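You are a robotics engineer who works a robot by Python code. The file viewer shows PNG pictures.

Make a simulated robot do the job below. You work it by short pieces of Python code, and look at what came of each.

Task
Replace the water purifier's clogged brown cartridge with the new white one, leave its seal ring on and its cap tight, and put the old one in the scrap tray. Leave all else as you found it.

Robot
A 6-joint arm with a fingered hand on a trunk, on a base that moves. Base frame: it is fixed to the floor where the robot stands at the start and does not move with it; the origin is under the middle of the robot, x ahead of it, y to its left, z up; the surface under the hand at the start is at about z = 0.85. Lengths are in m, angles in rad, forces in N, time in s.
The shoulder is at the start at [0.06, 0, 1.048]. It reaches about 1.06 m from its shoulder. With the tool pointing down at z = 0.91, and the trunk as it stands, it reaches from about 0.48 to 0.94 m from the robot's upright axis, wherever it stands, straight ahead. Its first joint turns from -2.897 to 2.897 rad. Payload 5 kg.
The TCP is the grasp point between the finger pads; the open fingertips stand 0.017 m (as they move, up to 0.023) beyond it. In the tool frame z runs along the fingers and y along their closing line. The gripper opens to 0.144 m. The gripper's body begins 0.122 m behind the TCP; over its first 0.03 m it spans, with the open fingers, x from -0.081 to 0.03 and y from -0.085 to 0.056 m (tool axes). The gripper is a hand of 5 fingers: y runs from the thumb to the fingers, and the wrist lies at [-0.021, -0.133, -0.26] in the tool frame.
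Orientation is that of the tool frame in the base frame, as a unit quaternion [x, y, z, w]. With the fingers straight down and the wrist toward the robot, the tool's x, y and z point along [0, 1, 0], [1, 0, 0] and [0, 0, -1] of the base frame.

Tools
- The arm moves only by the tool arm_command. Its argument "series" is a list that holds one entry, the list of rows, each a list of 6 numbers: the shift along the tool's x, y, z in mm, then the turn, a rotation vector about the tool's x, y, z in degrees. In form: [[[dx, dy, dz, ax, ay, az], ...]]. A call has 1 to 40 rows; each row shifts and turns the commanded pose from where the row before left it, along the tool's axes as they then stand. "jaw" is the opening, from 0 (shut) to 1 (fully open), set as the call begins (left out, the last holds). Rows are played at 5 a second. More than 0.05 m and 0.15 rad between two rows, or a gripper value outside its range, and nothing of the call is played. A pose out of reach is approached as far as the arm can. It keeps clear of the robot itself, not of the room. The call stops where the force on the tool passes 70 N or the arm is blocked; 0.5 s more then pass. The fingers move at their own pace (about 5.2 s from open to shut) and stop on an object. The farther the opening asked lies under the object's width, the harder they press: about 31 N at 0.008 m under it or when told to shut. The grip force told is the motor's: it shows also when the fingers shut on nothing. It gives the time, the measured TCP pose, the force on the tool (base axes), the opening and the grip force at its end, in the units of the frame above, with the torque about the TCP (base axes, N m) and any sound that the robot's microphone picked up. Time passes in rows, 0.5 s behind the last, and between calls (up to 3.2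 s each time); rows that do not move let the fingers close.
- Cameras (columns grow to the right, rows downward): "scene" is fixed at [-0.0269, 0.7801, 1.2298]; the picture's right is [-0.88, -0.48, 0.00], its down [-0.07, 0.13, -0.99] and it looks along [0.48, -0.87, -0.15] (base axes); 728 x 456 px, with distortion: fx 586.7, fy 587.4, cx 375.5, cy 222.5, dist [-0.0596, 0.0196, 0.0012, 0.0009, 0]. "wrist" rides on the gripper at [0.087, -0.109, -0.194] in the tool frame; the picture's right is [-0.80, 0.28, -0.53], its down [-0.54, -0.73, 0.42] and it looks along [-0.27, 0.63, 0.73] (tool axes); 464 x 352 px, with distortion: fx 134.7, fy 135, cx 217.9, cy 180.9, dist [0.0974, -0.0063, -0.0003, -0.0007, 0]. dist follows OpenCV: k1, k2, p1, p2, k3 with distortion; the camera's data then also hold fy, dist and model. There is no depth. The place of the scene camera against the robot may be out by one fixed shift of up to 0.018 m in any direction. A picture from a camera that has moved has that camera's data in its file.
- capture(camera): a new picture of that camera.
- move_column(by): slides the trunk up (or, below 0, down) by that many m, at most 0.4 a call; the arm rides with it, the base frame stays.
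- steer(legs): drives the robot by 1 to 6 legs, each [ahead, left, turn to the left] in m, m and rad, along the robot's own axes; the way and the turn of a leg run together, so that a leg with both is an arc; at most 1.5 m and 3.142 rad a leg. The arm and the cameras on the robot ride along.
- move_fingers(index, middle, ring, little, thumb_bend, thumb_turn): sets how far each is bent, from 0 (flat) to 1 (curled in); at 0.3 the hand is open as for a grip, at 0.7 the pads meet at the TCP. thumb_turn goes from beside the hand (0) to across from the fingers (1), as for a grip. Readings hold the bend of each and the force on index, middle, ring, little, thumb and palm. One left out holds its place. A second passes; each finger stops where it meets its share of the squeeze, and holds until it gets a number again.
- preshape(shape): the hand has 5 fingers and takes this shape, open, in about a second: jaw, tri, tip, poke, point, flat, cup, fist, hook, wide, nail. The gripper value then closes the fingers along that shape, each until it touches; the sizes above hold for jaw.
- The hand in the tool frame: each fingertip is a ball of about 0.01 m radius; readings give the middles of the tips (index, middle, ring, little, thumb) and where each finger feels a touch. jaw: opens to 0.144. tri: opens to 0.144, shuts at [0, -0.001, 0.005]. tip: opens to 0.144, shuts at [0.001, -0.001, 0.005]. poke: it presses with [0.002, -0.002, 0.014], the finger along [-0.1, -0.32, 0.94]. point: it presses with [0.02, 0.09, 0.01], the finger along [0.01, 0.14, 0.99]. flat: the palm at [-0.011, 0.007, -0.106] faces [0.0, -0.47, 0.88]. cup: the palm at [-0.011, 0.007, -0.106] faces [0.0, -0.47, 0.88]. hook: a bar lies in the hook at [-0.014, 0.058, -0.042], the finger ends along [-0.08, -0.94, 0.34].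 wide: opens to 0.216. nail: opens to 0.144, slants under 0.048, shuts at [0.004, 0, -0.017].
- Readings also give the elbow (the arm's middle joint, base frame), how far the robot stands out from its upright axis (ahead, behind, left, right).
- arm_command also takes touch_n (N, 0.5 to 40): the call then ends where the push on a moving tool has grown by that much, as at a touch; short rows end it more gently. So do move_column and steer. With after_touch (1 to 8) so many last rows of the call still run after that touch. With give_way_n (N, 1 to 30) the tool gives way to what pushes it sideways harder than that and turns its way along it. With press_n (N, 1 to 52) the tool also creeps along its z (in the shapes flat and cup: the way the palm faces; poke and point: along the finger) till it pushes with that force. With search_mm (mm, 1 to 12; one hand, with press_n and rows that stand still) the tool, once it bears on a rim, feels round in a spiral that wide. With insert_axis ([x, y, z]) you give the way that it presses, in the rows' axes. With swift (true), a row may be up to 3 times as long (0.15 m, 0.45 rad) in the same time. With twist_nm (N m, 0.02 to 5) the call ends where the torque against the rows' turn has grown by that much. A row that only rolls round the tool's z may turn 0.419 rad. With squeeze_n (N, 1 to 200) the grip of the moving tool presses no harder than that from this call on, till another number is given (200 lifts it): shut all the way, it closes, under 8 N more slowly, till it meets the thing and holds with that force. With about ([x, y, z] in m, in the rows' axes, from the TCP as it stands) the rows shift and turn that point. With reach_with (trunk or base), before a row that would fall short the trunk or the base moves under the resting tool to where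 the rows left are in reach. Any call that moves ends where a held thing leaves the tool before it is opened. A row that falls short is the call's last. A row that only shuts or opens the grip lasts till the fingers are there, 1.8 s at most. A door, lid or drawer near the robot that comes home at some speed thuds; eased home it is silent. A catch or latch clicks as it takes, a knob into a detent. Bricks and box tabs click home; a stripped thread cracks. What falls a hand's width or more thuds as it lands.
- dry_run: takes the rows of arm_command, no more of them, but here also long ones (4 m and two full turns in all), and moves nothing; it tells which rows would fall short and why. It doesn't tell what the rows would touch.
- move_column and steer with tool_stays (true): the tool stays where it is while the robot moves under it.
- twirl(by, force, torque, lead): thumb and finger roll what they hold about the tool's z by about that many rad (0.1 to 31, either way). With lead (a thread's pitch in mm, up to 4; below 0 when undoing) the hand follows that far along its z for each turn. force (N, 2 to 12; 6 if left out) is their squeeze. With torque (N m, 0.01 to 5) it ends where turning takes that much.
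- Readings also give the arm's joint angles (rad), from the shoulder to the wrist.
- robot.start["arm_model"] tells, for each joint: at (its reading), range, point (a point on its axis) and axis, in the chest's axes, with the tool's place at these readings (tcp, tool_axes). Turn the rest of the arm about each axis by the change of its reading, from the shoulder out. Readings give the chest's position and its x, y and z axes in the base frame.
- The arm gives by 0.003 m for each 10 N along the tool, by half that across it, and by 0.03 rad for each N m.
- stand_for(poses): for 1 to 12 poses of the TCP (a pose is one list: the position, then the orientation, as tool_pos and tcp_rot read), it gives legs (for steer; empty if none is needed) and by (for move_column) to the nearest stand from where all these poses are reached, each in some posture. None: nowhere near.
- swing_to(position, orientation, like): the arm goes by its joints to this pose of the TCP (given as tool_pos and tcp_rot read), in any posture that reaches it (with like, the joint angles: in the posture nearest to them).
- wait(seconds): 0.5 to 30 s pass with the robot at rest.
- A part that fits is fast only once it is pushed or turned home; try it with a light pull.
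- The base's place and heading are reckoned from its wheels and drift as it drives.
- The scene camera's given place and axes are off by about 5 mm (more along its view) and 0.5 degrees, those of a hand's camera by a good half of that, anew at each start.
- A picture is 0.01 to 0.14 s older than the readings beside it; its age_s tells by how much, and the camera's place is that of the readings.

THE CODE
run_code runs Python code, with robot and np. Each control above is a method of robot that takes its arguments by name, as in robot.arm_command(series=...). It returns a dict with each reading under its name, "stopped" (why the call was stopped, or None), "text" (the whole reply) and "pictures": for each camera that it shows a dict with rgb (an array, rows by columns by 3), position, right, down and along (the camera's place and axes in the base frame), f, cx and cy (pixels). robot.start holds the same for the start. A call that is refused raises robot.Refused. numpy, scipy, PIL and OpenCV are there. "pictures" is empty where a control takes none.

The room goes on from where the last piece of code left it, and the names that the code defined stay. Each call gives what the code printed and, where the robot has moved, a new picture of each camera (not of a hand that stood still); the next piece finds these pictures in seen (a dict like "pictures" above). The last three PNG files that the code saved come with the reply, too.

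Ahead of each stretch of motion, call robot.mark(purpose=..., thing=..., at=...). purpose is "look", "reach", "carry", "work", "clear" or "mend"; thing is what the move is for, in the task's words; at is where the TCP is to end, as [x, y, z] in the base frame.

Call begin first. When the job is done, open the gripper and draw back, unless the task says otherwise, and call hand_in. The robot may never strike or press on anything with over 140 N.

Request:
begin()

```text
The code runs in /workdir/runs/start0.
t: 0.0
tool_pos: [0.3664, -0.3514, 1.1076]
tcp_rot: [0.707, 0.707, 0.0, 0.001]
wrist_force: [0.0, 0.1, -0.7]
moment: [-0.01, -0.01, 0.02]
gripper_width: 0.1437
finger_force: 0.1
shape: jaw
bend: [0.3, 0.3, 0.3, 0.3, 0.3, 0.97]
finger forces: [0.0, 0.1, 0.1, 0.0, 0.0, 0.0]
fingertips: [[0.0089, 0.0816, 0.0049], [-0.0157, 0.0822, 0.0065], [-0.0394, 0.0825, -0.0003], [-0.0608, 0.0794, -0.0261], [0.0008, -0.0831, 0.0032]]
joint angles: [1.138, -0.11, 0.0, 1.862, 0.244, 1.381, -1.719]
elbow: [0.0608, -0.0006, 1.4077]
trunk travel left (down, up): [-0.457, 0.133]
robot x, y, heading: [-0.0013, 0.0008, -0.0]
stands out: [0.473, 0.319, 0.319, 0.441]
chest position: [-0.0002, -0.0011, 1.0483]
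chest axes: [[1.0, 0.0, -0.0001], [0.0, 1.0, 0.0004], [0.0001, -0.0004, 1.0]]
at 0 s; pictures: scene, wrist
```

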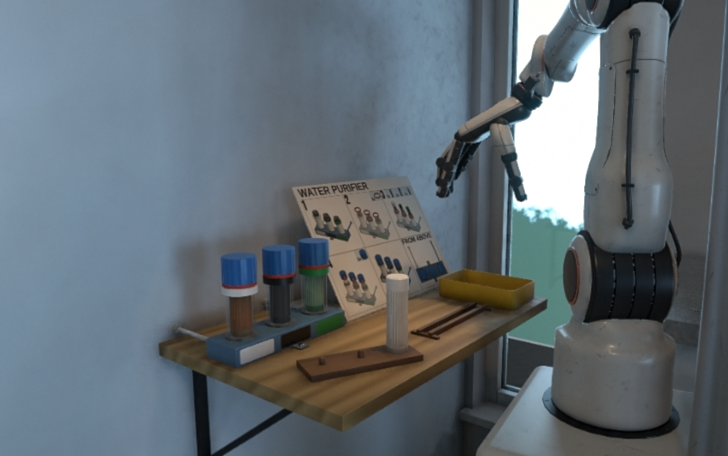

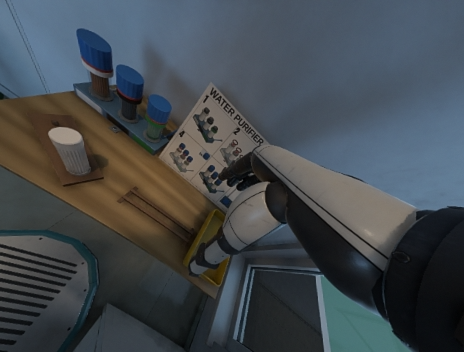

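```python
import cv2, json
from PIL import Image
S=robot.start
print(S.keys())
for k,p in S['pictures'].items():
    print(k,{a:b for a,b in p.items() if a!='rgb'})
print(S['arm_model'])
def crop(p,box,s,name):
    im=Image.fromarray(p['rgb'] if isinstance(p,dict) else p).crop(box)
    im=im.resize((int(im.width*s),int(im.height*s)),Image.BICUBIC); im.save(name)
sc=S['pictures']['scene']; wr=S['pictures']['wrist']
crop(sc,(280,165,460,325),6,'a.png')
crop(sc,(160,225,440,395),5,'b.png')
crop(wr,(30,15,280,255),5,'c.png')
```

```text
dict_keys(['stopped', 'text', 't', 'tool_pos', 'tcp_rot', 'wrist_force', 'moment', 'gripper_width', 'finger_force', 'shape', 'bend', 'finger forces', 'fingertips', 'joint angles', 'elbow', 'trunk travel left (down, up)', 'robot x, y, heading', 'stands out', 'chest position', 'chest axes', 'pictures', 'arm_model'])
scene {'position': array([-0.0269,  0.7801,  1.2298]), 'right': array([-0.8756, -0.4831,  0.    ]), 'down': array([-0.0728,  0.1319, -0.9886]), 'along': array([ 0.4776, -0.8656, -0.1506]), 'f': 586.7, 'cx': 375.5, 'cy': 222.5, 'fy': 587.4, 'dist': array([-0.0596,  0.0196,  0.0012,  0.0009,  0.    ]), 'model': 'radial', 'age_s': 0.065}
wrist {'position': array([ 0.2563, -0.2653,  1.3002]), 'right': array([ 0.2847, -0.7968,  0.533 ]), 'down': array([-0.7244, -0.543 , -0.4249]), 'along': array([ 0.6279, -0.2651, -0.7317]), 'f': 134.7, 'cx': 217.9, 'cy': 180.9, 'fy': 135.0, 'dist': array([ 0.0974, -0.0063, -0.0003, -0.0007,  0.    ]), 'model': 'radial', 'age_s': 0.022}
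{'at': [1.13795, -0.11013, 0.0, 1.86227, 0.24452, 1.37986, -1.71967], 'range': [[-2.86234, 2.86234], [-1.46608, 2.05949], [0.0, 0.0], [0.03491, 2.56563], [-2.86234, 2.86234], [-2.86234, 2.86234], [-3.00197, 3.00197]], 'point': [[0.0599, 0.0004, -0.1714], [0.0599, 0.0005, 0.0003], [0.055, 0.0111, 0.1057], [0.0598, 0.0006, 0.3561], [0.117, -0.1231, 0.371], [0.2321, -0.3722, 0.3208], [0.2742, -0.3722, 0.2649]], 'axis': [[0.0001, -0.0004, -1.0], [0.9078, 0.4195, -0.0001], [0.0, 0.0, 0.0], [0.9078, 0.4195, -0.0001], [0.4126, -0.8929, -0.18], [0.9849, -0.1284, 0.1161], [0.6019, -0.0004, -0.7986]], 'slides': [False, False, False, False, False, False, False], 'tcp': [0.3654, -0.351, 0.0606], 'tool_axes': [[0.0001, 1.0, -0.0005], [1.0, -0.0001, 0.0001], [0.0001, -0.0005, -1.0]]}
at 0 s; pictures: a.png, b.png, c.png
```

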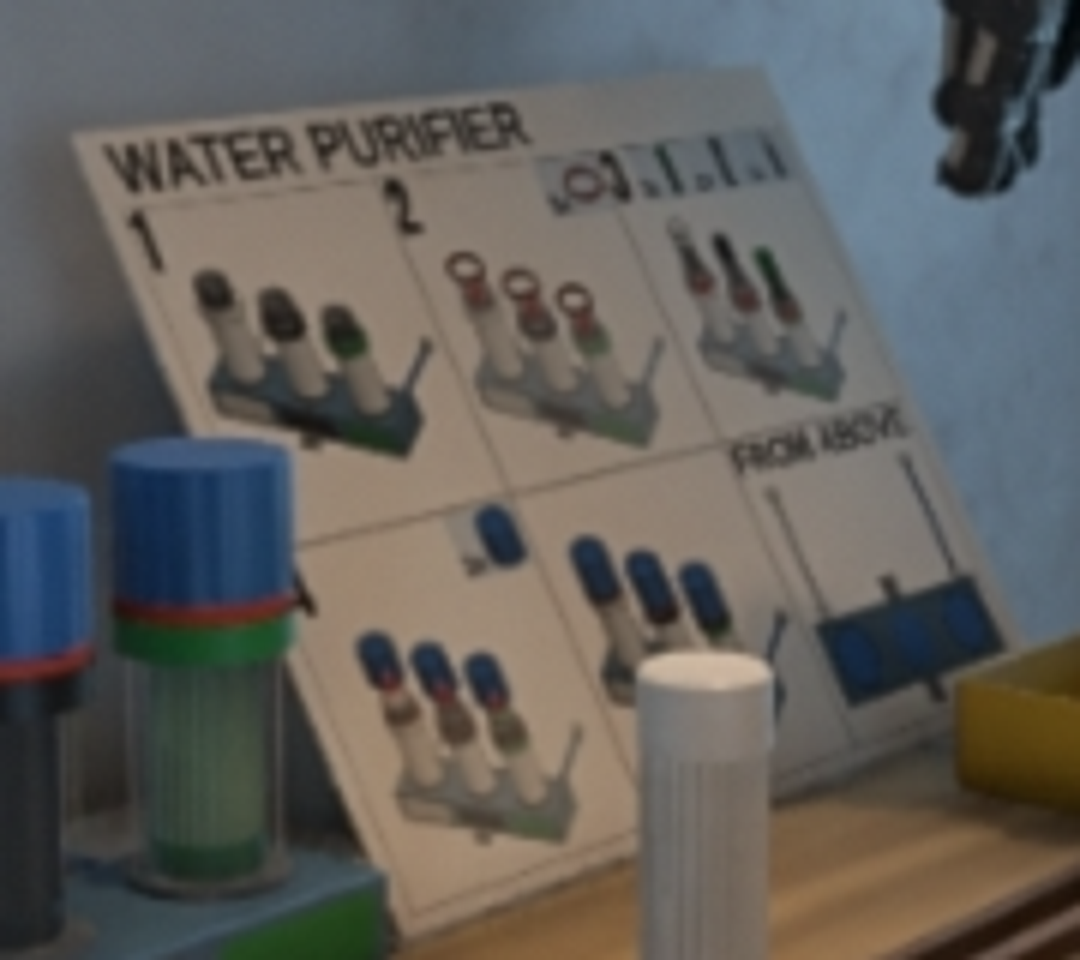

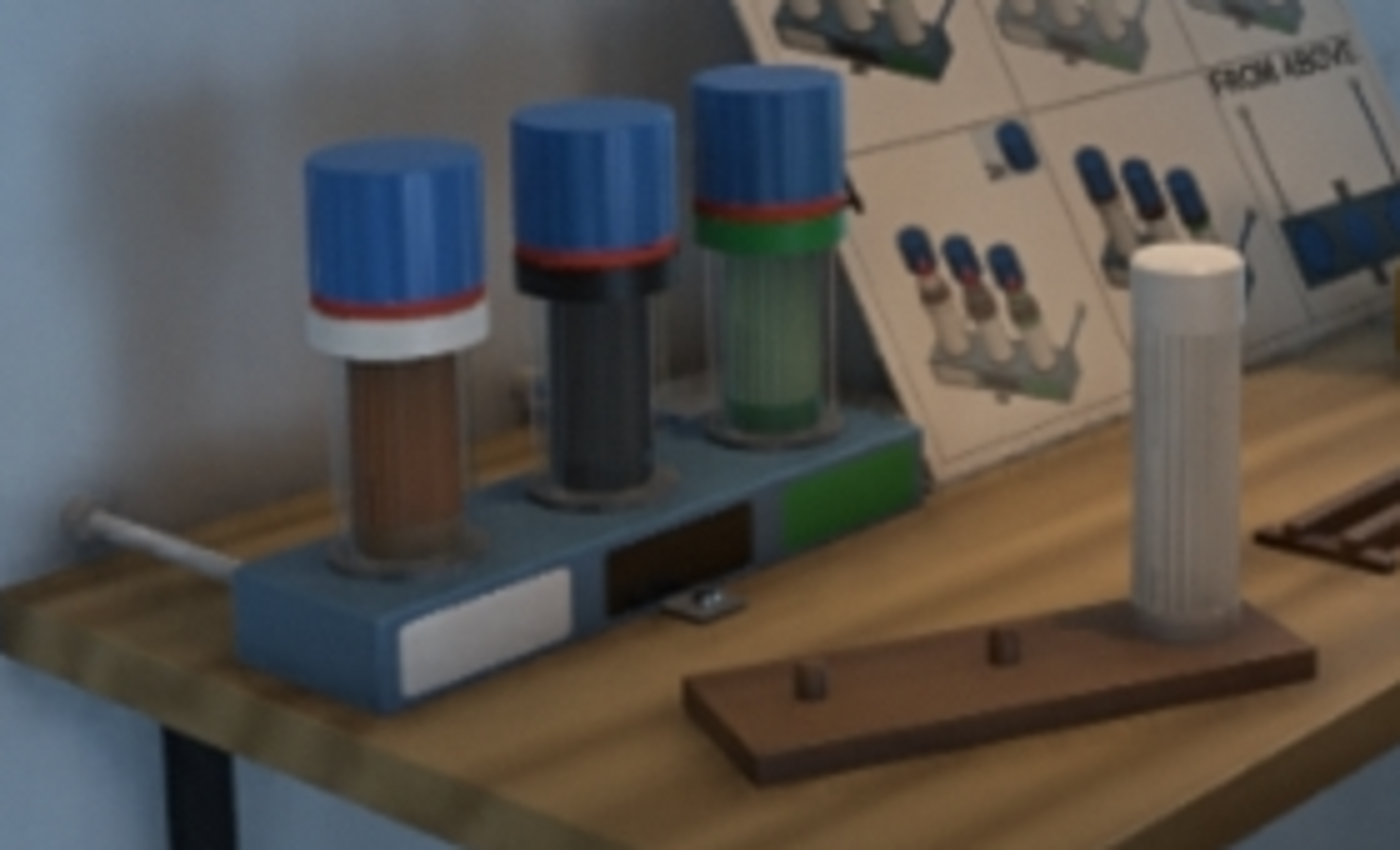

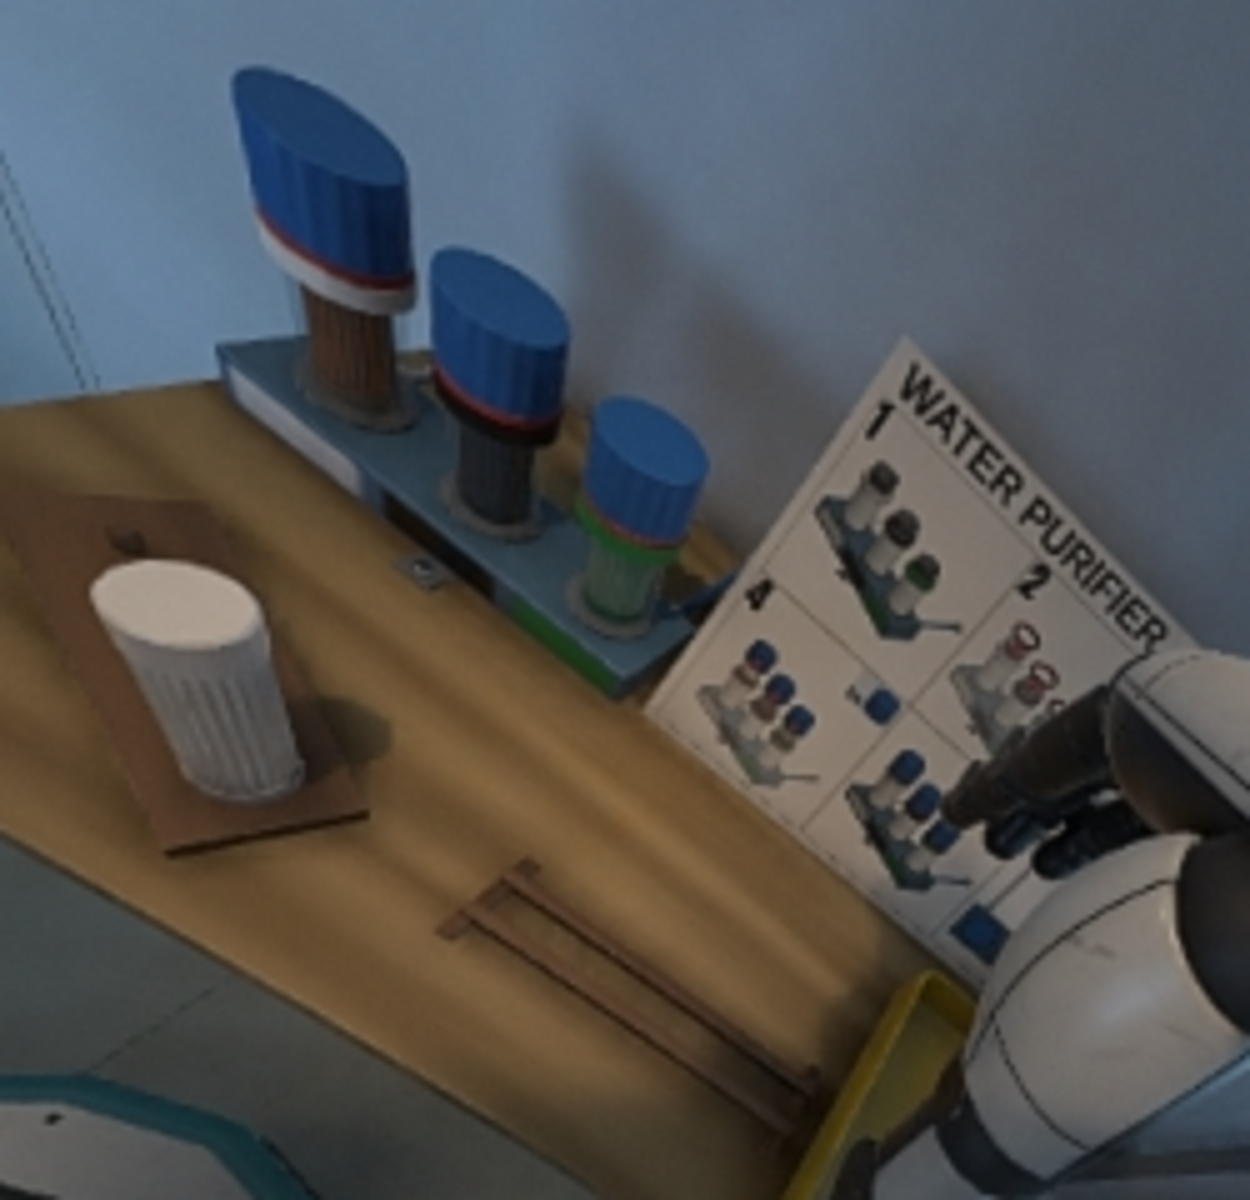

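```python
from scipy.spatial.transform import Rotation as Rot
from scipy.optimize import least_squares
def K(p): return np.array([[p['f'],0,p['cx']],[0,p.get('fy',p['f']),p['cy']],[0,0,1.]])
def RC(p): return np.array([p['right'],p['down'],p['along']],float)
def proj(p,X):
    X=np.atleast_2d(np.array(X,float)); c=(X-p['position'])@RC(p).T
    x=c[:,0]/c[:,2]; y=c[:,1]/c[:,2]; k1,k2,p1,p2,k3=p['dist']; r2=x*x+y*y
    d=1+k1*r2+k2*r2*r2+k3*r2**3
    xd=x*d+2*p1*x*y+p2*(r2+2*x*x); yd=y*d+p1*(r2+2*y*y)+2*p2*x*y
    return np.stack([xd*p['f']+p['cx'],yd*p['fy']+p['cy']],1)
def ray(p,uv):
    n=cv2.undistortPointsIter(np.array([[uv]],float),K(p),np.array(p['dist'],float),None,None,(3,100,1e-9))[0,0]
    d=RC(p).T@np.array([n[0],n[1],1]); return d/np.linalg.norm(d)
def onz(p,uv,z):
    d=ray(p,uv); return p['position']+d*(z-p['position'][2])/d[2]
def tri(obs):
    A=np.zeros((3,3));b=np.zeros(3)
    for p,uv in obs:
        d=ray(p,uv);M=np.eye(3)-np.outer(d,d);A+=M;b+=M@p['position']
    X=np.linalg.solve(A,b)
    return X,[np.linalg.norm(np.cross(X-p['position'],ray(p,uv))) for p,uv in obs]
def avg(cam,n=8):
    ps=[robot.capture(camera=cam)['pictures'][cam] for i in range(n)]
    p=dict(ps[-1]); p['rgb']=np.clip(np.mean([q['rgb'].astype(float) for q in ps],0)+.5,0,255).astype(np.uint8); return p
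sc0=avg('scene',12); wr0=avg('wrist',12)
np.set_printoptions(precision=4,suppress=True,linewidth=160)
def B(x,y): return (160+x/5-.5,225+y/5-.5)
def C(x,y): return (30+x/5-.5,15+y/5-.5)
for n,a,b in [('cap1',B(394,157),C(320,126)),('cap2',B(593,114),C(500,298)),('cap3',B(768,78),C(650,440)),('new',B(1187,258),C(176,604)),('base corner R top',B(920,428),C(617,668)),('base front left top',B(385,622),C(220,348)),('screw',B(706,598),C(424,570)),('peg2',B(1004,634),C(122,535)),('board',B(1314,650),C(168,850)),('rail',B(1258,535),C(527,860))]:
    print(n,*tri([(sc0,a),(wr0,b)]))
def gam(p,g=0.7): return (255*(p['rgb']/255.)**g).astype(np.uint8)
crop(gam(sc0),(205,230,345,375),8,'a.png')
crop(gam(sc0),(370,250,560,370),7,'b.png')
crop(gam(wr0),(0,0,464,352),3,'c.png')
```

```text
cap1 [0.6372 0.0505 1.0255] [np.float64(0.001859154553054737), np.float64(0.0018591545530546691)]
cap2 [ 0.6221 -0.0376  1.0263] [np.float64(0.0021767522765962074), np.float64(0.0021767522765966715)]
cap3 [ 0.6068 -0.1246  1.0271] [np.float64(0.0018536786571816406), np.float64(0.0018536786571819108)]
new [ 0.4039 -0.0739  0.994 ] [np.float64(0.0004955423742865569), np.float64(0.0004955423742864758)]
base corner R top [ 0.5628 -0.1559  0.8905] [np.float64(0.0022894768919065845), np.float64(0.0022894768919064622)]
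base front left top [0.6076 0.0968 0.8847] [np.float64(0.0002237225197791206), np.float64(0.00022372251977907933)]
screw [ 0.5725 -0.0307  0.8579] [np.float64(0.0005786437722647205), np.float64(0.0005786437722646844)]
peg2 [0.4461 0.009  0.8958] [np.float64(0.021435255903655852), np.float64(0.0214352559036561)]
board [ 0.3597 -0.0798  0.8632] [np.float64(0.0019037198430572008), np.float64(0.001903719843057139)]
rail [ 0.4322 -0.1883  0.8584] [np.float64(0.0019463863652729443), np.float64(0.0019463863652728602)]
at 0 s; pictures: a.png, b.png, c.png
```

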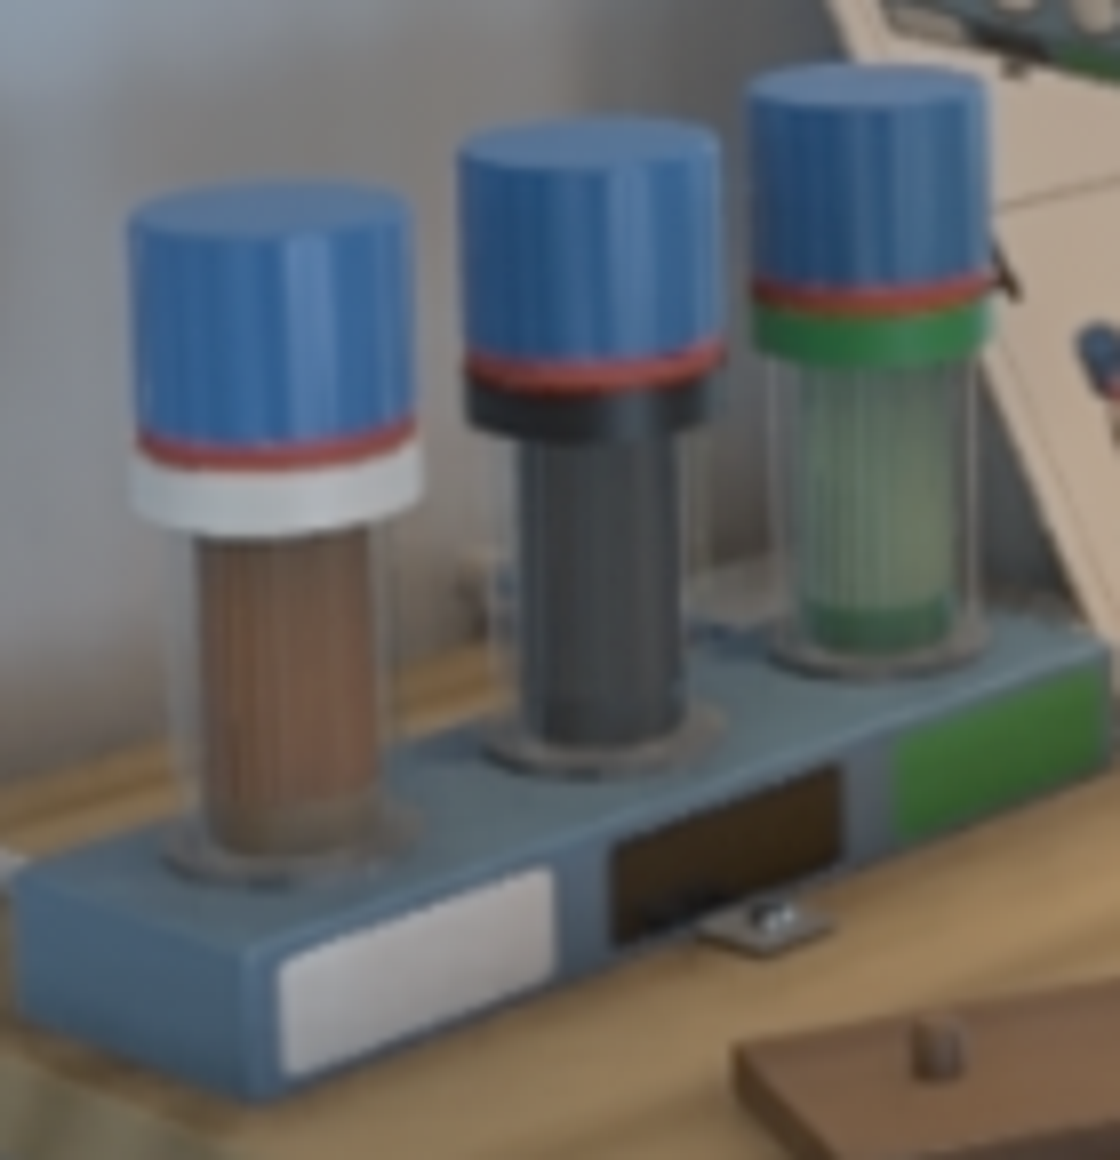

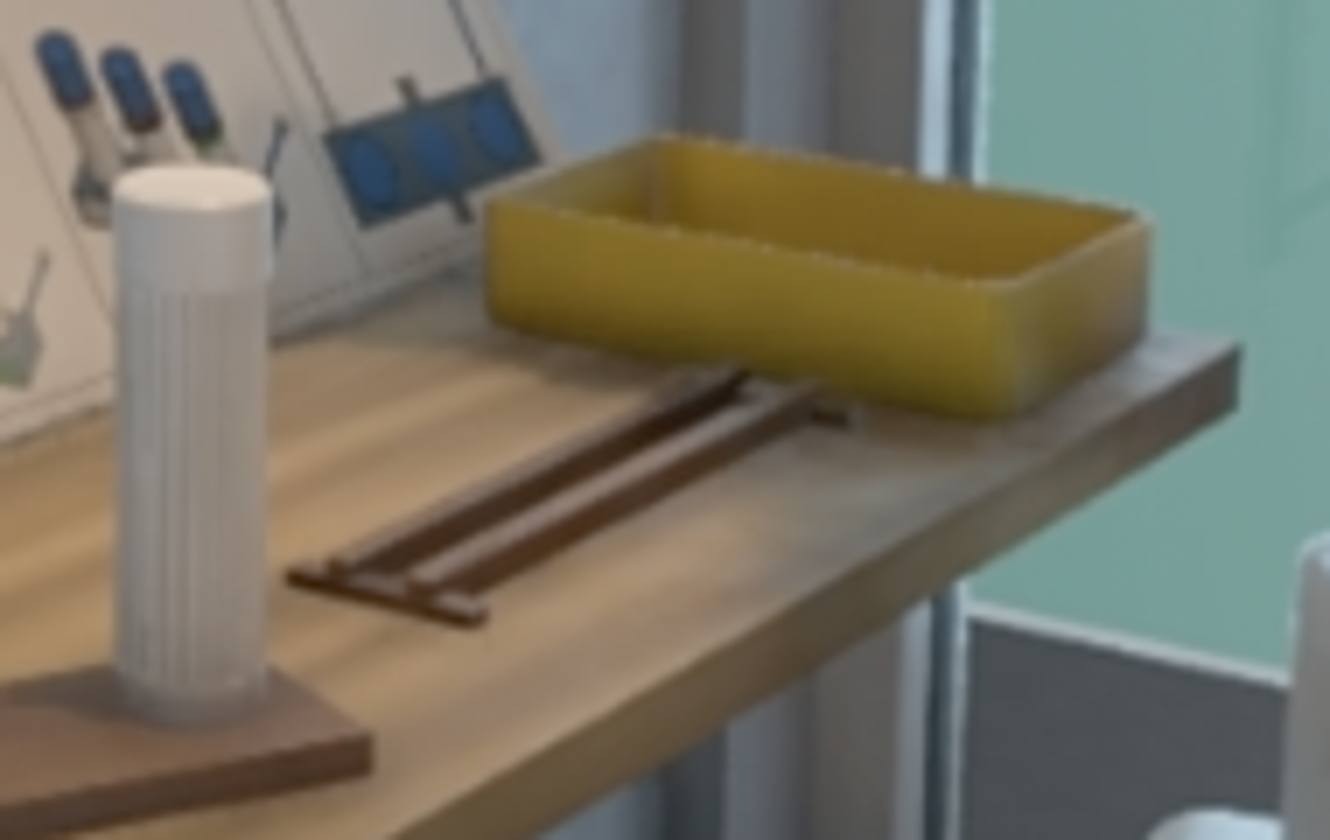

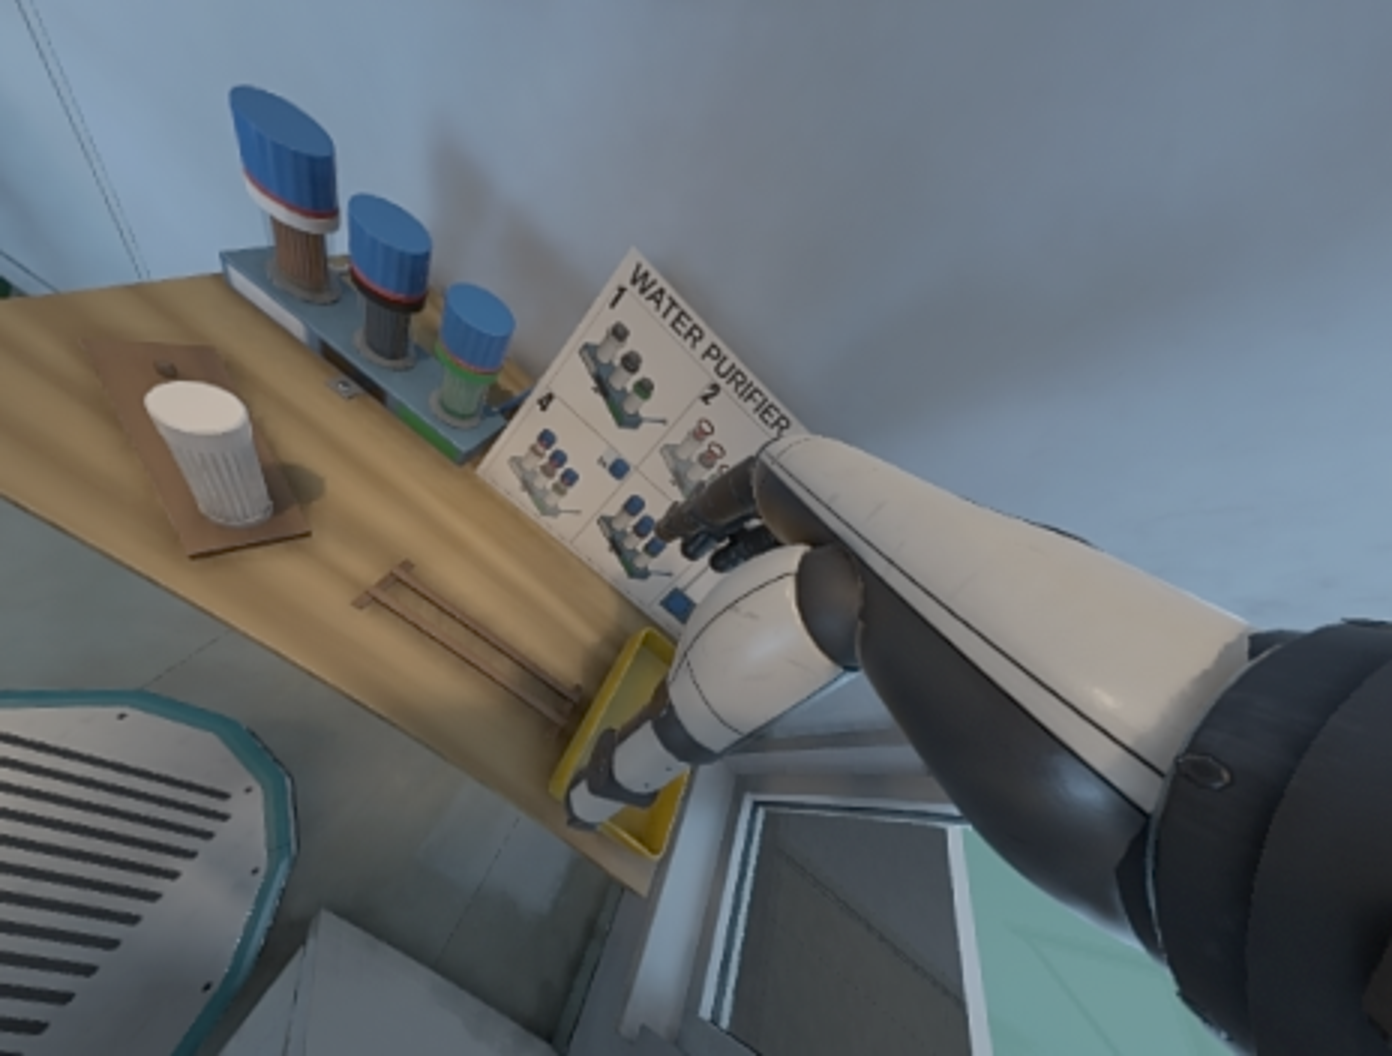

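```python
def topview(p,z,x0=0.2,x1=0.9,y0=-0.75,y1=0.35,res=0.001,grid=0.1):
    xs=np.arange(x1,x0,-res); ys=np.arange(y1,y0,-res)
    X,Y=np.meshgrid(xs,ys,indexing='ij')
    uv=proj(p,np.stack([X.ravel(),Y.ravel(),np.full(X.size,z)],1)).reshape(*X.shape,2).astype(np.float32)
    im=cv2.remap(gam(p),uv[...,0],uv[...,1],cv2.INTER_CUBIC)
    for x in np.arange(np.ceil(x0/grid)*grid,x1,grid):
        r=int(round((x1-x)/res)); cv2.line(im,(0,r),(im.shape[1],r),(255,255,255),1); cv2.putText(im,'%.2f'%x,(2,r-2),0,0.4,(0,255,255))
    for y in np.arange(np.ceil(y0/grid)*grid,y1,grid):
        c=int(round((y1-y)/res)); cv2.line(im,(c,0),(c,im.shape[0]),(255,255,255),1); cv2.putText(im,'%.2f'%y,(c+2,12),0,0.4,(0,255,255))
    return im
Image.fromarray(topview(sc0,0.853)).save('a.png'); Image.fromarray(topview(wr0,0.853)).save('b.png')
crop(gam(sc0),(420,0,620,215),5,'c.png')
for n,uv in [('backleft',(160,343.5)),('frontleft',(342.5,417)),('frontright',(546.5,299)),('tray1',(439.5,296)),('tray2',(513,309.5)),('tray3',(533,298.5))]:
    print(n,onz(sc0,uv,0.853))
```

```text
backleft [0.8063 0.0831 0.853 ]
frontleft [0.3682 0.1562 0.853 ]
frontright [ 0.258  -0.5525  0.853 ]
tray1 [ 0.4851 -0.4582  0.853 ]
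tray2 [ 0.3035 -0.4354  0.853 ]
tray3 [ 0.2866 -0.5418  0.853 ]
at 0 s; pictures: a.png, b.png, c.png
```

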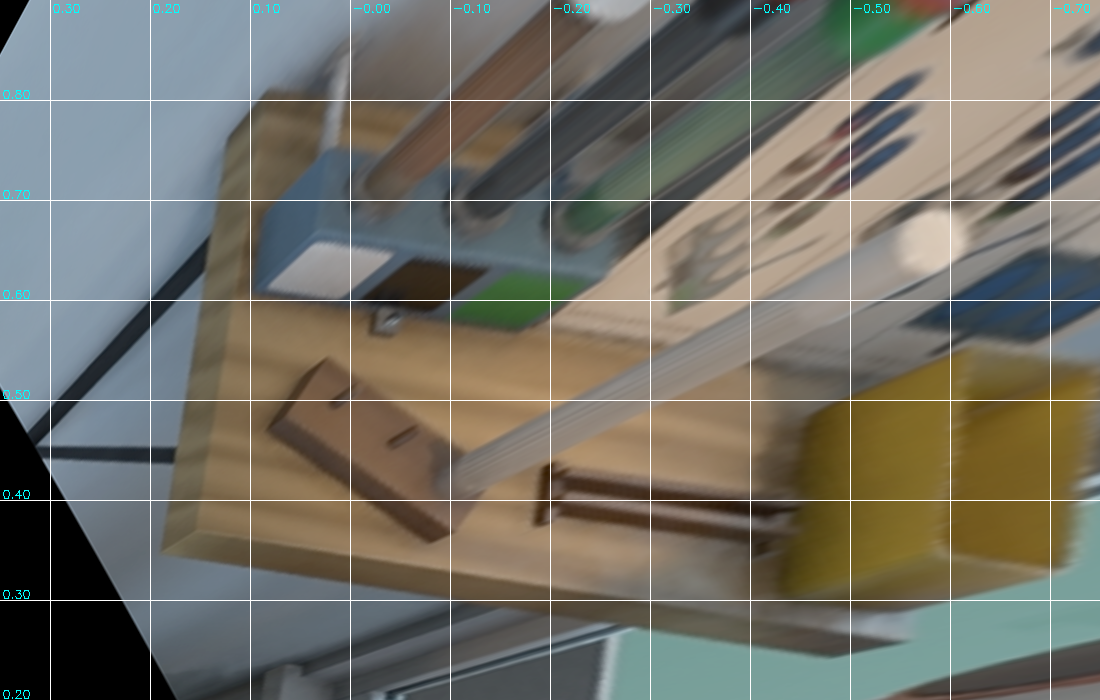

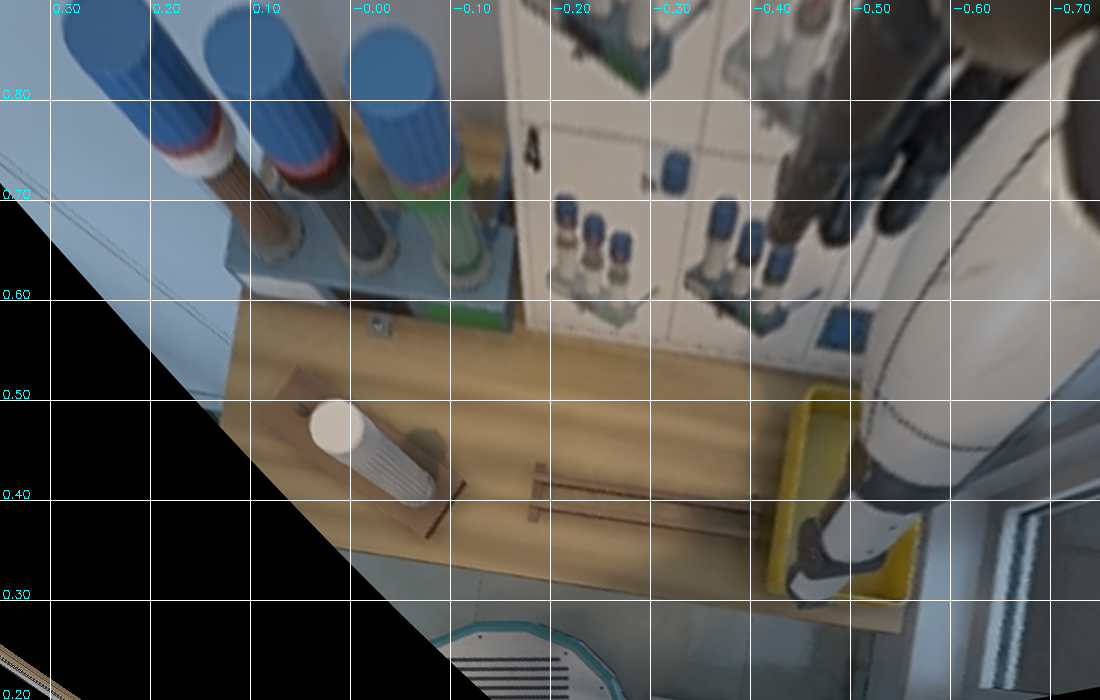

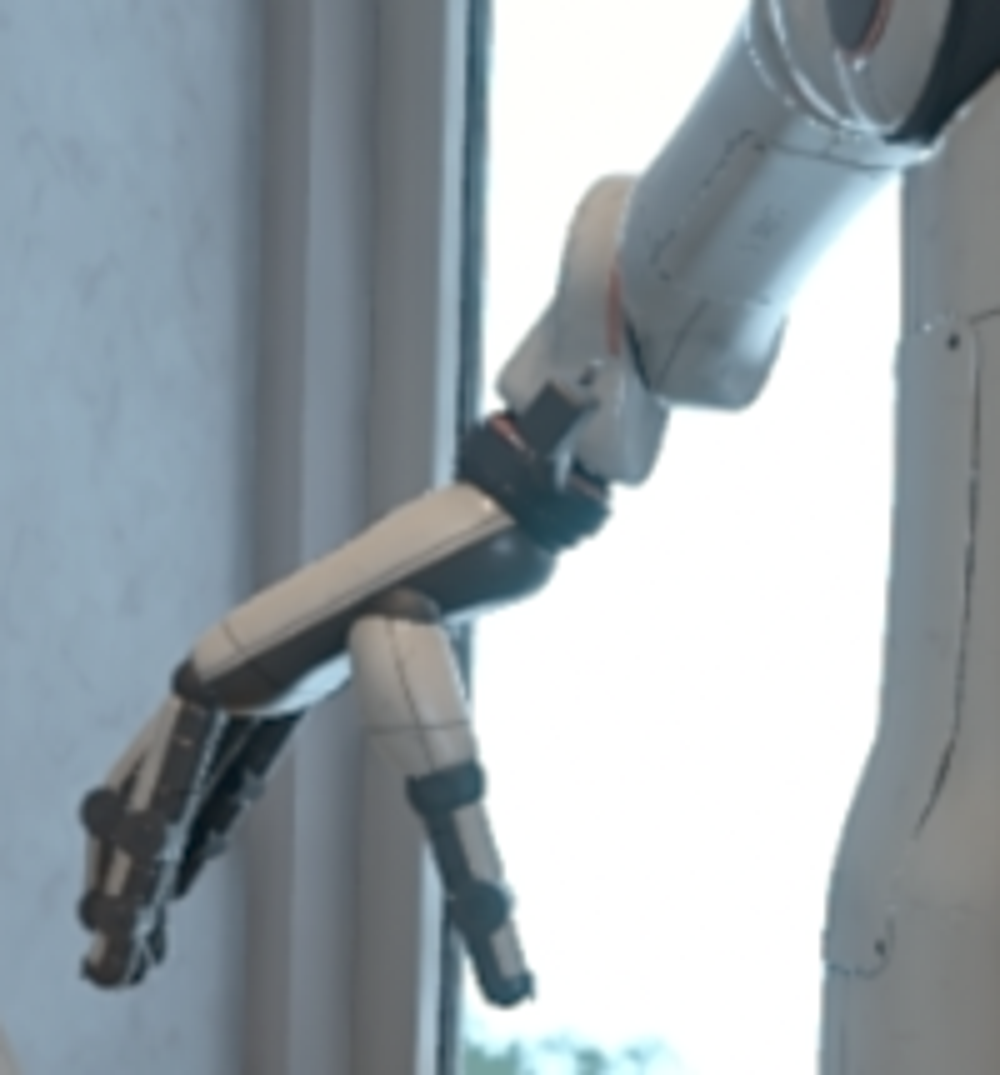

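```python
AM=S['arm_model']
def fk(q,chest=np.array([0,-0.001,1.0483])):
    R=np.eye(3);t=np.zeros(3);pts=[]
    for i in range(7):
        a=np.array(AM['axis'][i]);p=np.array(AM['point'][i]); pts.append(R@p+t+chest)
        Ri=Rot.from_rotvec(a*(q[i]-AM['at'][i])).as_matrix()
        t=t+R@(p-Ri@p); R=R@Ri
    return R@np.array(AM['tcp'])+t+chest, R@np.array(AM['tool_axes']).T, np.array(pts)
R0=np.array([[0,1,0],[1,0,0],[0,0,-1.]]).T
def RY(psi): return Rot.from_euler('z',psi,degrees=True).as_matrix()@R0
lo=np.array([r[0] for r in AM['range']])-1e-6;hi=np.array([r[1] for r in AM['range']])+1e-6
def ik(P,R,q0,dz=0):
    ch=np.array([0,-0.001,1.0483+dz])
    def f(q):
        p,r,_=fk(q,ch); return np.r_[p-P,0.3*Rot.from_matrix(r@R.T).as_rotvec()]
    s=least_squares(f,np.clip(q0,lo+1e-7,hi-1e-7),bounds=(lo,hi)); return s.x,np.linalg.norm(s.fun),fk(s.x,ch)[2]
q=np.array(AM['at'])
for psi in [0,-45,-20,0,30,60,90,110]:
    q,e,pts=ik(np.array([0.637,0.05,1.02]),RY(psi),q); print('cap',psi,q.round(2),round(e,4),pts[5])
q=np.array(AM['at'])
for psi in [-45,-20,0,30,60,90]:
  for z in [0.99,1.16]:
    q,e,pts=ik(np.array([0.404,-0.074,z]),RY(psi),q); print('new',psi,z,q.round(2),round(e,4),pts[5])
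q=np.array(AM['at'])
for psi in [-45,-20,0,30]:
    q,e,pts=ik(np.array([0.40,-0.5,0.99]),RY(psi),q); print('tray',psi,q.round(2),round(e,4),pts[5])
def Q(R): return list(Rot.from_matrix(R).as_quat())
for P,psi in [([0.404,-0.074,0.99],0),([0.404,-0.074,0.99],30),([0.404,-0.074,0.99],60),([0.404,-0.074,0.99],-45),([0.51,-0.14,0.89],0),([0.51,-0.14,0.89],45),([0.43,0.11,0.89],60)]:
    print(P,psi,robot.stand_for(poses=[P+Q(RY(psi))])['text'])
ft=np.array(S['fingertips'])@Rot.from_quat(S['tcp_rot']).as_matrix().T+S['tool_pos']
print((proj(sc0,ft)+.5-[420,0])*5); print((proj(wr0,ft)+.5)*3)
```

```text
cap 0 [-0.07  0.03  0.    1.93 -0.24  0.62 -0.04] 0.0 [0.5037 0.0287 1.2802]
cap -45 [-0.27  0.14  0.    1.8  -1.    1.13  1.08] 0.0 [0.5277 0.1292 1.2802]
cap -20 [-0.17  0.05  0.    1.91 -0.7   0.77  0.64] 0.0 [0.5045 0.0756 1.2802]
cap 0 [-0.07  0.03  0.    1.93 -0.24  0.62 -0.04] 0.0 [0.5037 0.0287 1.2802]
cap 30 [ 0.07  0.11  0.    1.84  0.33  0.83 -1.14] 0.0 [ 0.5323 -0.0351  1.2802]
cap 60 [ 0.14  0.28  0.    1.63  0.34  1.27 -1.83] 0.0 [ 0.5888 -0.0761  1.2802]
cap 90 [ 0.14  0.48  0.    1.35  0.11  1.75 -2.37] 0.0 [ 0.6584 -0.0833  1.2802]
cap 110 [ 0.1   0.61  0.    1.14 -0.13  2.08 -2.75] 0.0 [ 0.7027 -0.068   1.2802]
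new -45 0.99 [-0.02 -0.58  0.    2.53 -0.89  0.96  0.91] 0.0 [0.2947 0.0052 1.2502]
new -45 1.16 [-0.02 -0.62  0.    2.14 -0.89  1.41  0.49] 0.0 [0.2947 0.0052 1.4202]
new -20 0.99 [ 0.22 -0.64  0.    2.56 -0.31  0.68  0.04] 0.0012 [ 0.2728 -0.0487  1.2511]
new -20 1.16 [ 0.22 -0.67  0.    2.17 -0.41  1.18 -0.18] 0.0 [ 0.2715 -0.0484  1.4202]
new 0 0.99 [ 0.42 -0.59  0.    2.54  0.24  0.74 -0.89] 0.0 [ 0.2708 -0.0953  1.2502]
new 0 1.16 [ 0.42 -0.63  0.    2.14 -0.05  1.23 -0.83] 0.0 [ 0.2707 -0.0953  1.4202]
new 30 0.99 [ 0.59 -0.4   0.    2.41  0.42  1.11 -1.79] 0.0 [ 0.2993 -0.1591  1.2502]
new 30 1.16 [ 0.59 -0.46  0.    2.04  0.14  1.54 -1.65] 0.0 [ 0.2993 -0.1591  1.4202]
new 60 0.99 [ 0.59 -0.18  0.    2.23  0.27  1.47 -2.35] 0.0 [ 0.3558 -0.2001  1.2502]
new 60 1.16 [ 0.59 -0.26  0.    1.88  0.03  1.92 -2.27] 0.0 [ 0.3558 -0.2001  1.4202]
new 90 0.99 [ 0.51 -0.01  0.    2.05  0.01  1.77 -2.8 ] 0.0 [ 0.4254 -0.2073  1.2502]
new 90 1.16 [ 0.52 -0.09  0.    1.72 -0.27  2.3  -2.87] 0.0 [ 0.4253 -0.2073  1.4202]
tray -45 [ 1.07  0.15  0.    1.86  0.19  0.61 -0.68] 0.0 [ 0.2907 -0.4208  1.2502]
tray -20 [ 1.16  0.25  0.    1.74  0.42  0.92 -1.44] 0.0 [ 0.2675 -0.4745  1.2502]
tray 0 [ 1.19  0.37  0.    1.58  0.36  1.23 -1.85] 0.0 [ 0.2667 -0.5213  1.2502]
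tray 30 [ 1.19  0.57  0.    1.27  0.12  1.72 -2.38] 0.0 [ 0.2952 -0.5851  1.2502]
[0.404, -0.074, 0.99] 0 legs: []
by: 0.0
[0.404, -0.074, 0.99] 30 legs: []
by: 0.0
[0.404, -0.074, 0.99] 60 legs: []
by: 0.0
[0.404, -0.074, 0.99] -45 legs: []
by: 0.0
[0.51, -0.14, 0.89] 0 legs: []
by: 0.0
[0.51, -0.14, 0.89] 45 legs: []
by: 0.0
[0.43, 0.11, 0.89] 60 legs: []
by: 0.0
[[ 84.5814 977.4279]
 [106.0595 975.7422]
 [126.9884 954.8647]
 [153.4062 891.7475]
 [481.0698 993.488 ]]
[[670.6223 525.6312]
 [696.3222 544.9068]
 [727.2698 558.3363]
 [775.1332 563.4103]
 [589.2213 796.6079]]
at 0 s; pictures: scene, wrist
```

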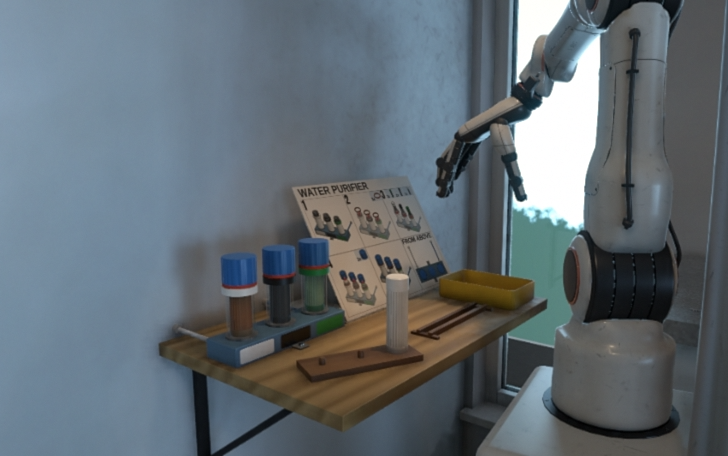

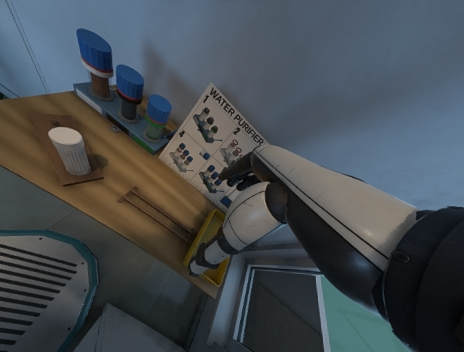

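```python
LOG=[]; last=S
def Rm(r): return Rot.from_quat(r['tcp_rot']).as_matrix()
def yaw(r):
    R=Rm(r); return np.degrees(np.arctan2(R[1,1],R[0,1]))
def show(r,full=False):
    global last; last=r; LOG.append(r)
    if full: print(r['text']); return r
    print('t',r['t'],'stop',r['stopped'],'pos',np.array(r['tool_pos']),'yaw %.1f'%yaw(r),'zaxis',Rm(r)[:,2],'\n  F',r['wrist_force'],'M',r['moment'],'w',r['gripper_width'],'gf',r['finger_force'],'ff',r['finger forces'])
    known={'t','tool_pos','tcp_rot','wrist_force','moment','gripper_width','finger_force','shape','bend','finger forces','fingertips','joint angles','elbow','trunk travel left (down, up)','robot x, y, heading','stands out','chest position','chest axes'}
    for l in r['text'].split('\n'):
        if l.split(':')[0] not in known and not l.startswith('at '): print('   ',l)
    return r
def rows_from(poses,P=None,R=None):
    P=np.array(last['tool_pos']) if P is None else P; R=Rm(last) if R is None else R
    rows=[]
    for p,r in poses:
        rows.append([float(v) for v in np.r_[R.T@(p-P)*1000,Rot.from_matrix(R.T@r).as_rotvec(degrees=True)]]); P,R=p,r
    return rows
def path(wps,R1=None,step=0.035,astep=0.12,P=None,R=None,rnd=0.0,ease=True,nmin=2,rspan=(0,1)):
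    P=np.array(last['tool_pos']) if P is None else P; R=Rm(last) if R is None else R
    R1=R if R1 is None else R1
    pts=[P]+[np.array(w,float) for w in wps]
    if rnd>0 and len(pts)>2:
        out=[pts[0]]
        for a,b,c in zip(pts[:-2],pts[1:-1],pts[2:]):
            u=b+(a-b)*min(0.5,rnd/np.linalg.norm(a-b)); v=b+(c-b)*min(0.5,rnd/np.linalg.norm(c-b))
            out+=[(1-t)**2*u+2*t*(1-t)*b+t*t*v for t in np.linspace(0,1,12)]
        pts=out+[pts[-1]]
    pts=np.array(pts); s=np.r_[0,np.cumsum(np.linalg.norm(np.diff(pts,axis=0),axis=1)+1e-9)]
    rv=Rot.from_matrix(R1@R.T).as_rotvec()
    n=max(nmin,int(np.ceil(max(s[-1]/step,np.linalg.norm(rv)/astep/(rspan[1]-rspan[0])))))
    w=np.r_[0.33,0.67,np.ones(max(n-2,0)),0.67,0.33] if ease else np.ones(n)
    ts=np.cumsum(w)/w.sum()
    return [(np.array([np.interp(t*s[-1],s,pts[:,k]) for k in range(3)]),Rot.from_rotvec(rv*np.clip((t-rspan[0])/(rspan[1]-rspan[0]),0,1)).as_matrix()@R) for t in ts]
def go(poses,still=0,P=None,R=None,**kw):
    rows=rows_from(poses,P,R)+[[0]*6]*still
    return show(robot.arm_command(series=[rows],**kw))
tgt=[0.632,0.045,1.078]
print(robot.dry_run(series=[rows_from(path([tgt],RY(-40)))])['text'])
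robot.mark(purpose='reach',thing='cap of the brown cartridge',at=[0.632,0.045,1.02])
show(robot.preshape(shape='tri'),True)
r=go(path([tgt],RY(-40)),jaw=0.58); print(r['text'])
```

```text
every row is in reach
fingertips at the last pose, as now bent (base frame): [[0.699, 0.0, 1.074], [0.684, -0.02, 1.073], [0.67, -0.038, 1.079], [0.653, -0.053, 1.105], [0.568, 0.098, 1.076]]
t: 0.9
tool_pos: [0.3663, -0.3514, 1.1078]
tcp_rot: [0.707, 0.707, 0.0, 0.001]
wrist_force: [0.3, 0.8, 0.5]
moment: [-0.05, 0.02, 0.0]
gripper_width: 0.1423
finger_force: 0.1
shape: tri
bend: [0.31, 0.3, 0.92, 0.92, 0.31, 0.97]
finger forces: [0.0, 0.0, 0.0, 0.0, 0.0, 0.1]
fingertips: [[0.0121, 0.0812, 0.0049], [-0.0121, 0.0816, 0.0055], [-0.0358, -0.0103, -0.0704], [-0.052, -0.013, -0.0788], [0.0008, -0.0831, 0.0032]]
joint angles: [1.138, -0.112, 0.0, 1.862, 0.244, 1.379, -1.719]
elbow: [0.0608, -0.0006, 1.4077]
trunk travel left (down, up): [-0.457, 0.133]
robot x, y, heading: [-0.0013, 0.0008, -0.0]
stands out: [0.473, 0.319, 0.319, 0.441]
chest position: [-0.0002, -0.0011, 1.0483]
chest axes: [[1.0, 0.0, -0.0001], [0.0, 1.0, 0.0004], [0.0001, -0.0004, 1.0]]
t 5.1 stop None pos [0.6331 0.045  1.08  ] yaw -39.8 zaxis [-0.0036 -0.0017 -1.    ] 
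  F [0.0, -0.4, -0.3] M [0.03, -0.02, 0.02] w 0.0831 gf 0.0 ff [0.0, 0.0, 0.0, 0.0, 0.0, 0.0]
    joints allow a turn about the tool's z of: [1.396, -2.618]
t: 5.1
tool_pos: [0.6331, 0.045, 1.08]
tcp_rot: [0.906, 0.424, -0.002, 0.0]
wrist_force: [0.0, -0.4, -0.3]
moment: [0.03, -0.02, 0.02]
gripper_width: 0.0831
finger_force: 0.0
shape: tri
bend: [0.47, 0.47, 0.95, 0.96, 0.47, 1.0]
finger forces: [0.0, 0.0, 0.0, 0.0, 0.0, 0.0]
fingertips: [[0.0116, 0.0518, 0.0054], [-0.0124, 0.0513, 0.0061], [-0.0352, -0.0104, -0.0789], [-0.0521, -0.012, -0.088], [-0.0007, -0.0532, 0.0042]]
joint angles: [-0.243, 0.066, 0.0, 1.742, -0.934, 1.187, 0.859]
elbow: [0.1201, 0.0155, 1.4]
joints allow a turn about the tool's z of: [1.396, -2.618]
trunk travel left (down, up): [-0.457, 0.133]
robot x, y, heading: [-0.0013, 0.0008, -0.0]
stands out: [0.711, 0.319, 0.319, 0.319]
chest position: [0.0006, 0.0011, 1.0481]
chest axes: [[1.0, 0.0001, -0.0008], [-0.0001, 1.0, -0.0006], [0.0008, 0.0006, 1.0]]
at 5 s; pictures: scene, wrist
```

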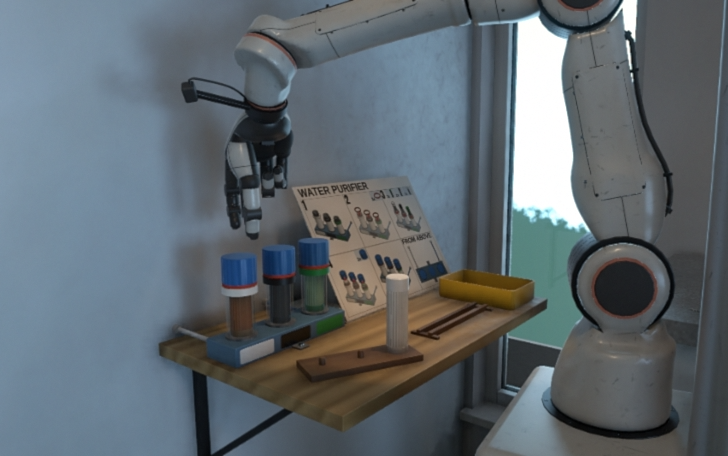

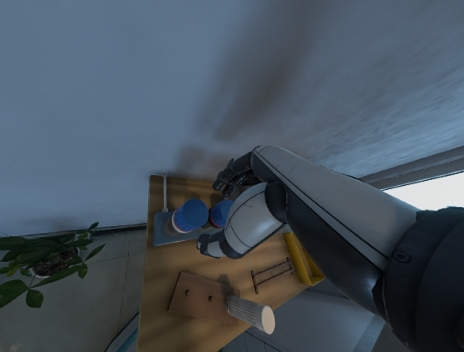

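```python
sc1=avg('scene',10); wr1=avg('wrist',10); r1=last
def tips(r): return np.array(r['fingertips'])@Rm(r).T+r['tool_pos']
def circ(c,rad,n=72,ax=None):
    a=np.linspace(0,2*np.pi,n); e1=np.array([1.,0,0]);e2=np.array([0,1.,0])
    if ax is not None:
        ax=np.array(ax,float)/np.linalg.norm(ax); e1=np.cross([0.01,1,0.02],ax); e1/=np.linalg.norm(e1); e2=np.cross(ax,e1)
    return np.array(c)+rad*(np.cos(a)[:,None]*e1+np.sin(a)[:,None]*e2)
def ov(p,box,s,name,curves=(),pts=(),g=0.7):
    im=Image.fromarray(gam(p,g)).crop(box); im=np.array(im.resize((int(im.width*s),int(im.height*s)),Image.BICUBIC))
    for c in curves:
        uv=(proj(p,c)+.5-box[:2])*s
        cv2.polylines(im,[np.round(uv*16).astype(np.int32)],False,(0,255,0),1,cv2.LINE_AA,4)
    for x in pts:
        uv=(proj(p,x)[0]+.5-box[:2])*s; cv2.drawMarker(im,tuple(int(round(v)) for v in uv),(255,0,255),0,10,1)
    Image.fromarray(im).save(name)
def balls(p,r,rad=0.01): return [circ(t,rad,ax=t-p['position']) for t in tips(r)[[0,1,4]]]
c=[0.637,0.0505,1.026]
ov(sc1,(200,160,340,305),8,'a.png',[circ(c,.029)]+balls(sc1,r1))
ov(wr1,(145,160,265,265),10,'b.png',[circ(c,.029)]+balls(wr1,r1))
ov(wr1,(140,220,335,350),7,'c.png',[circ([0.404,-0.074,0.994],.0185)])
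```

```text
at 5 s; pictures: a.png, b.png, c.png
```

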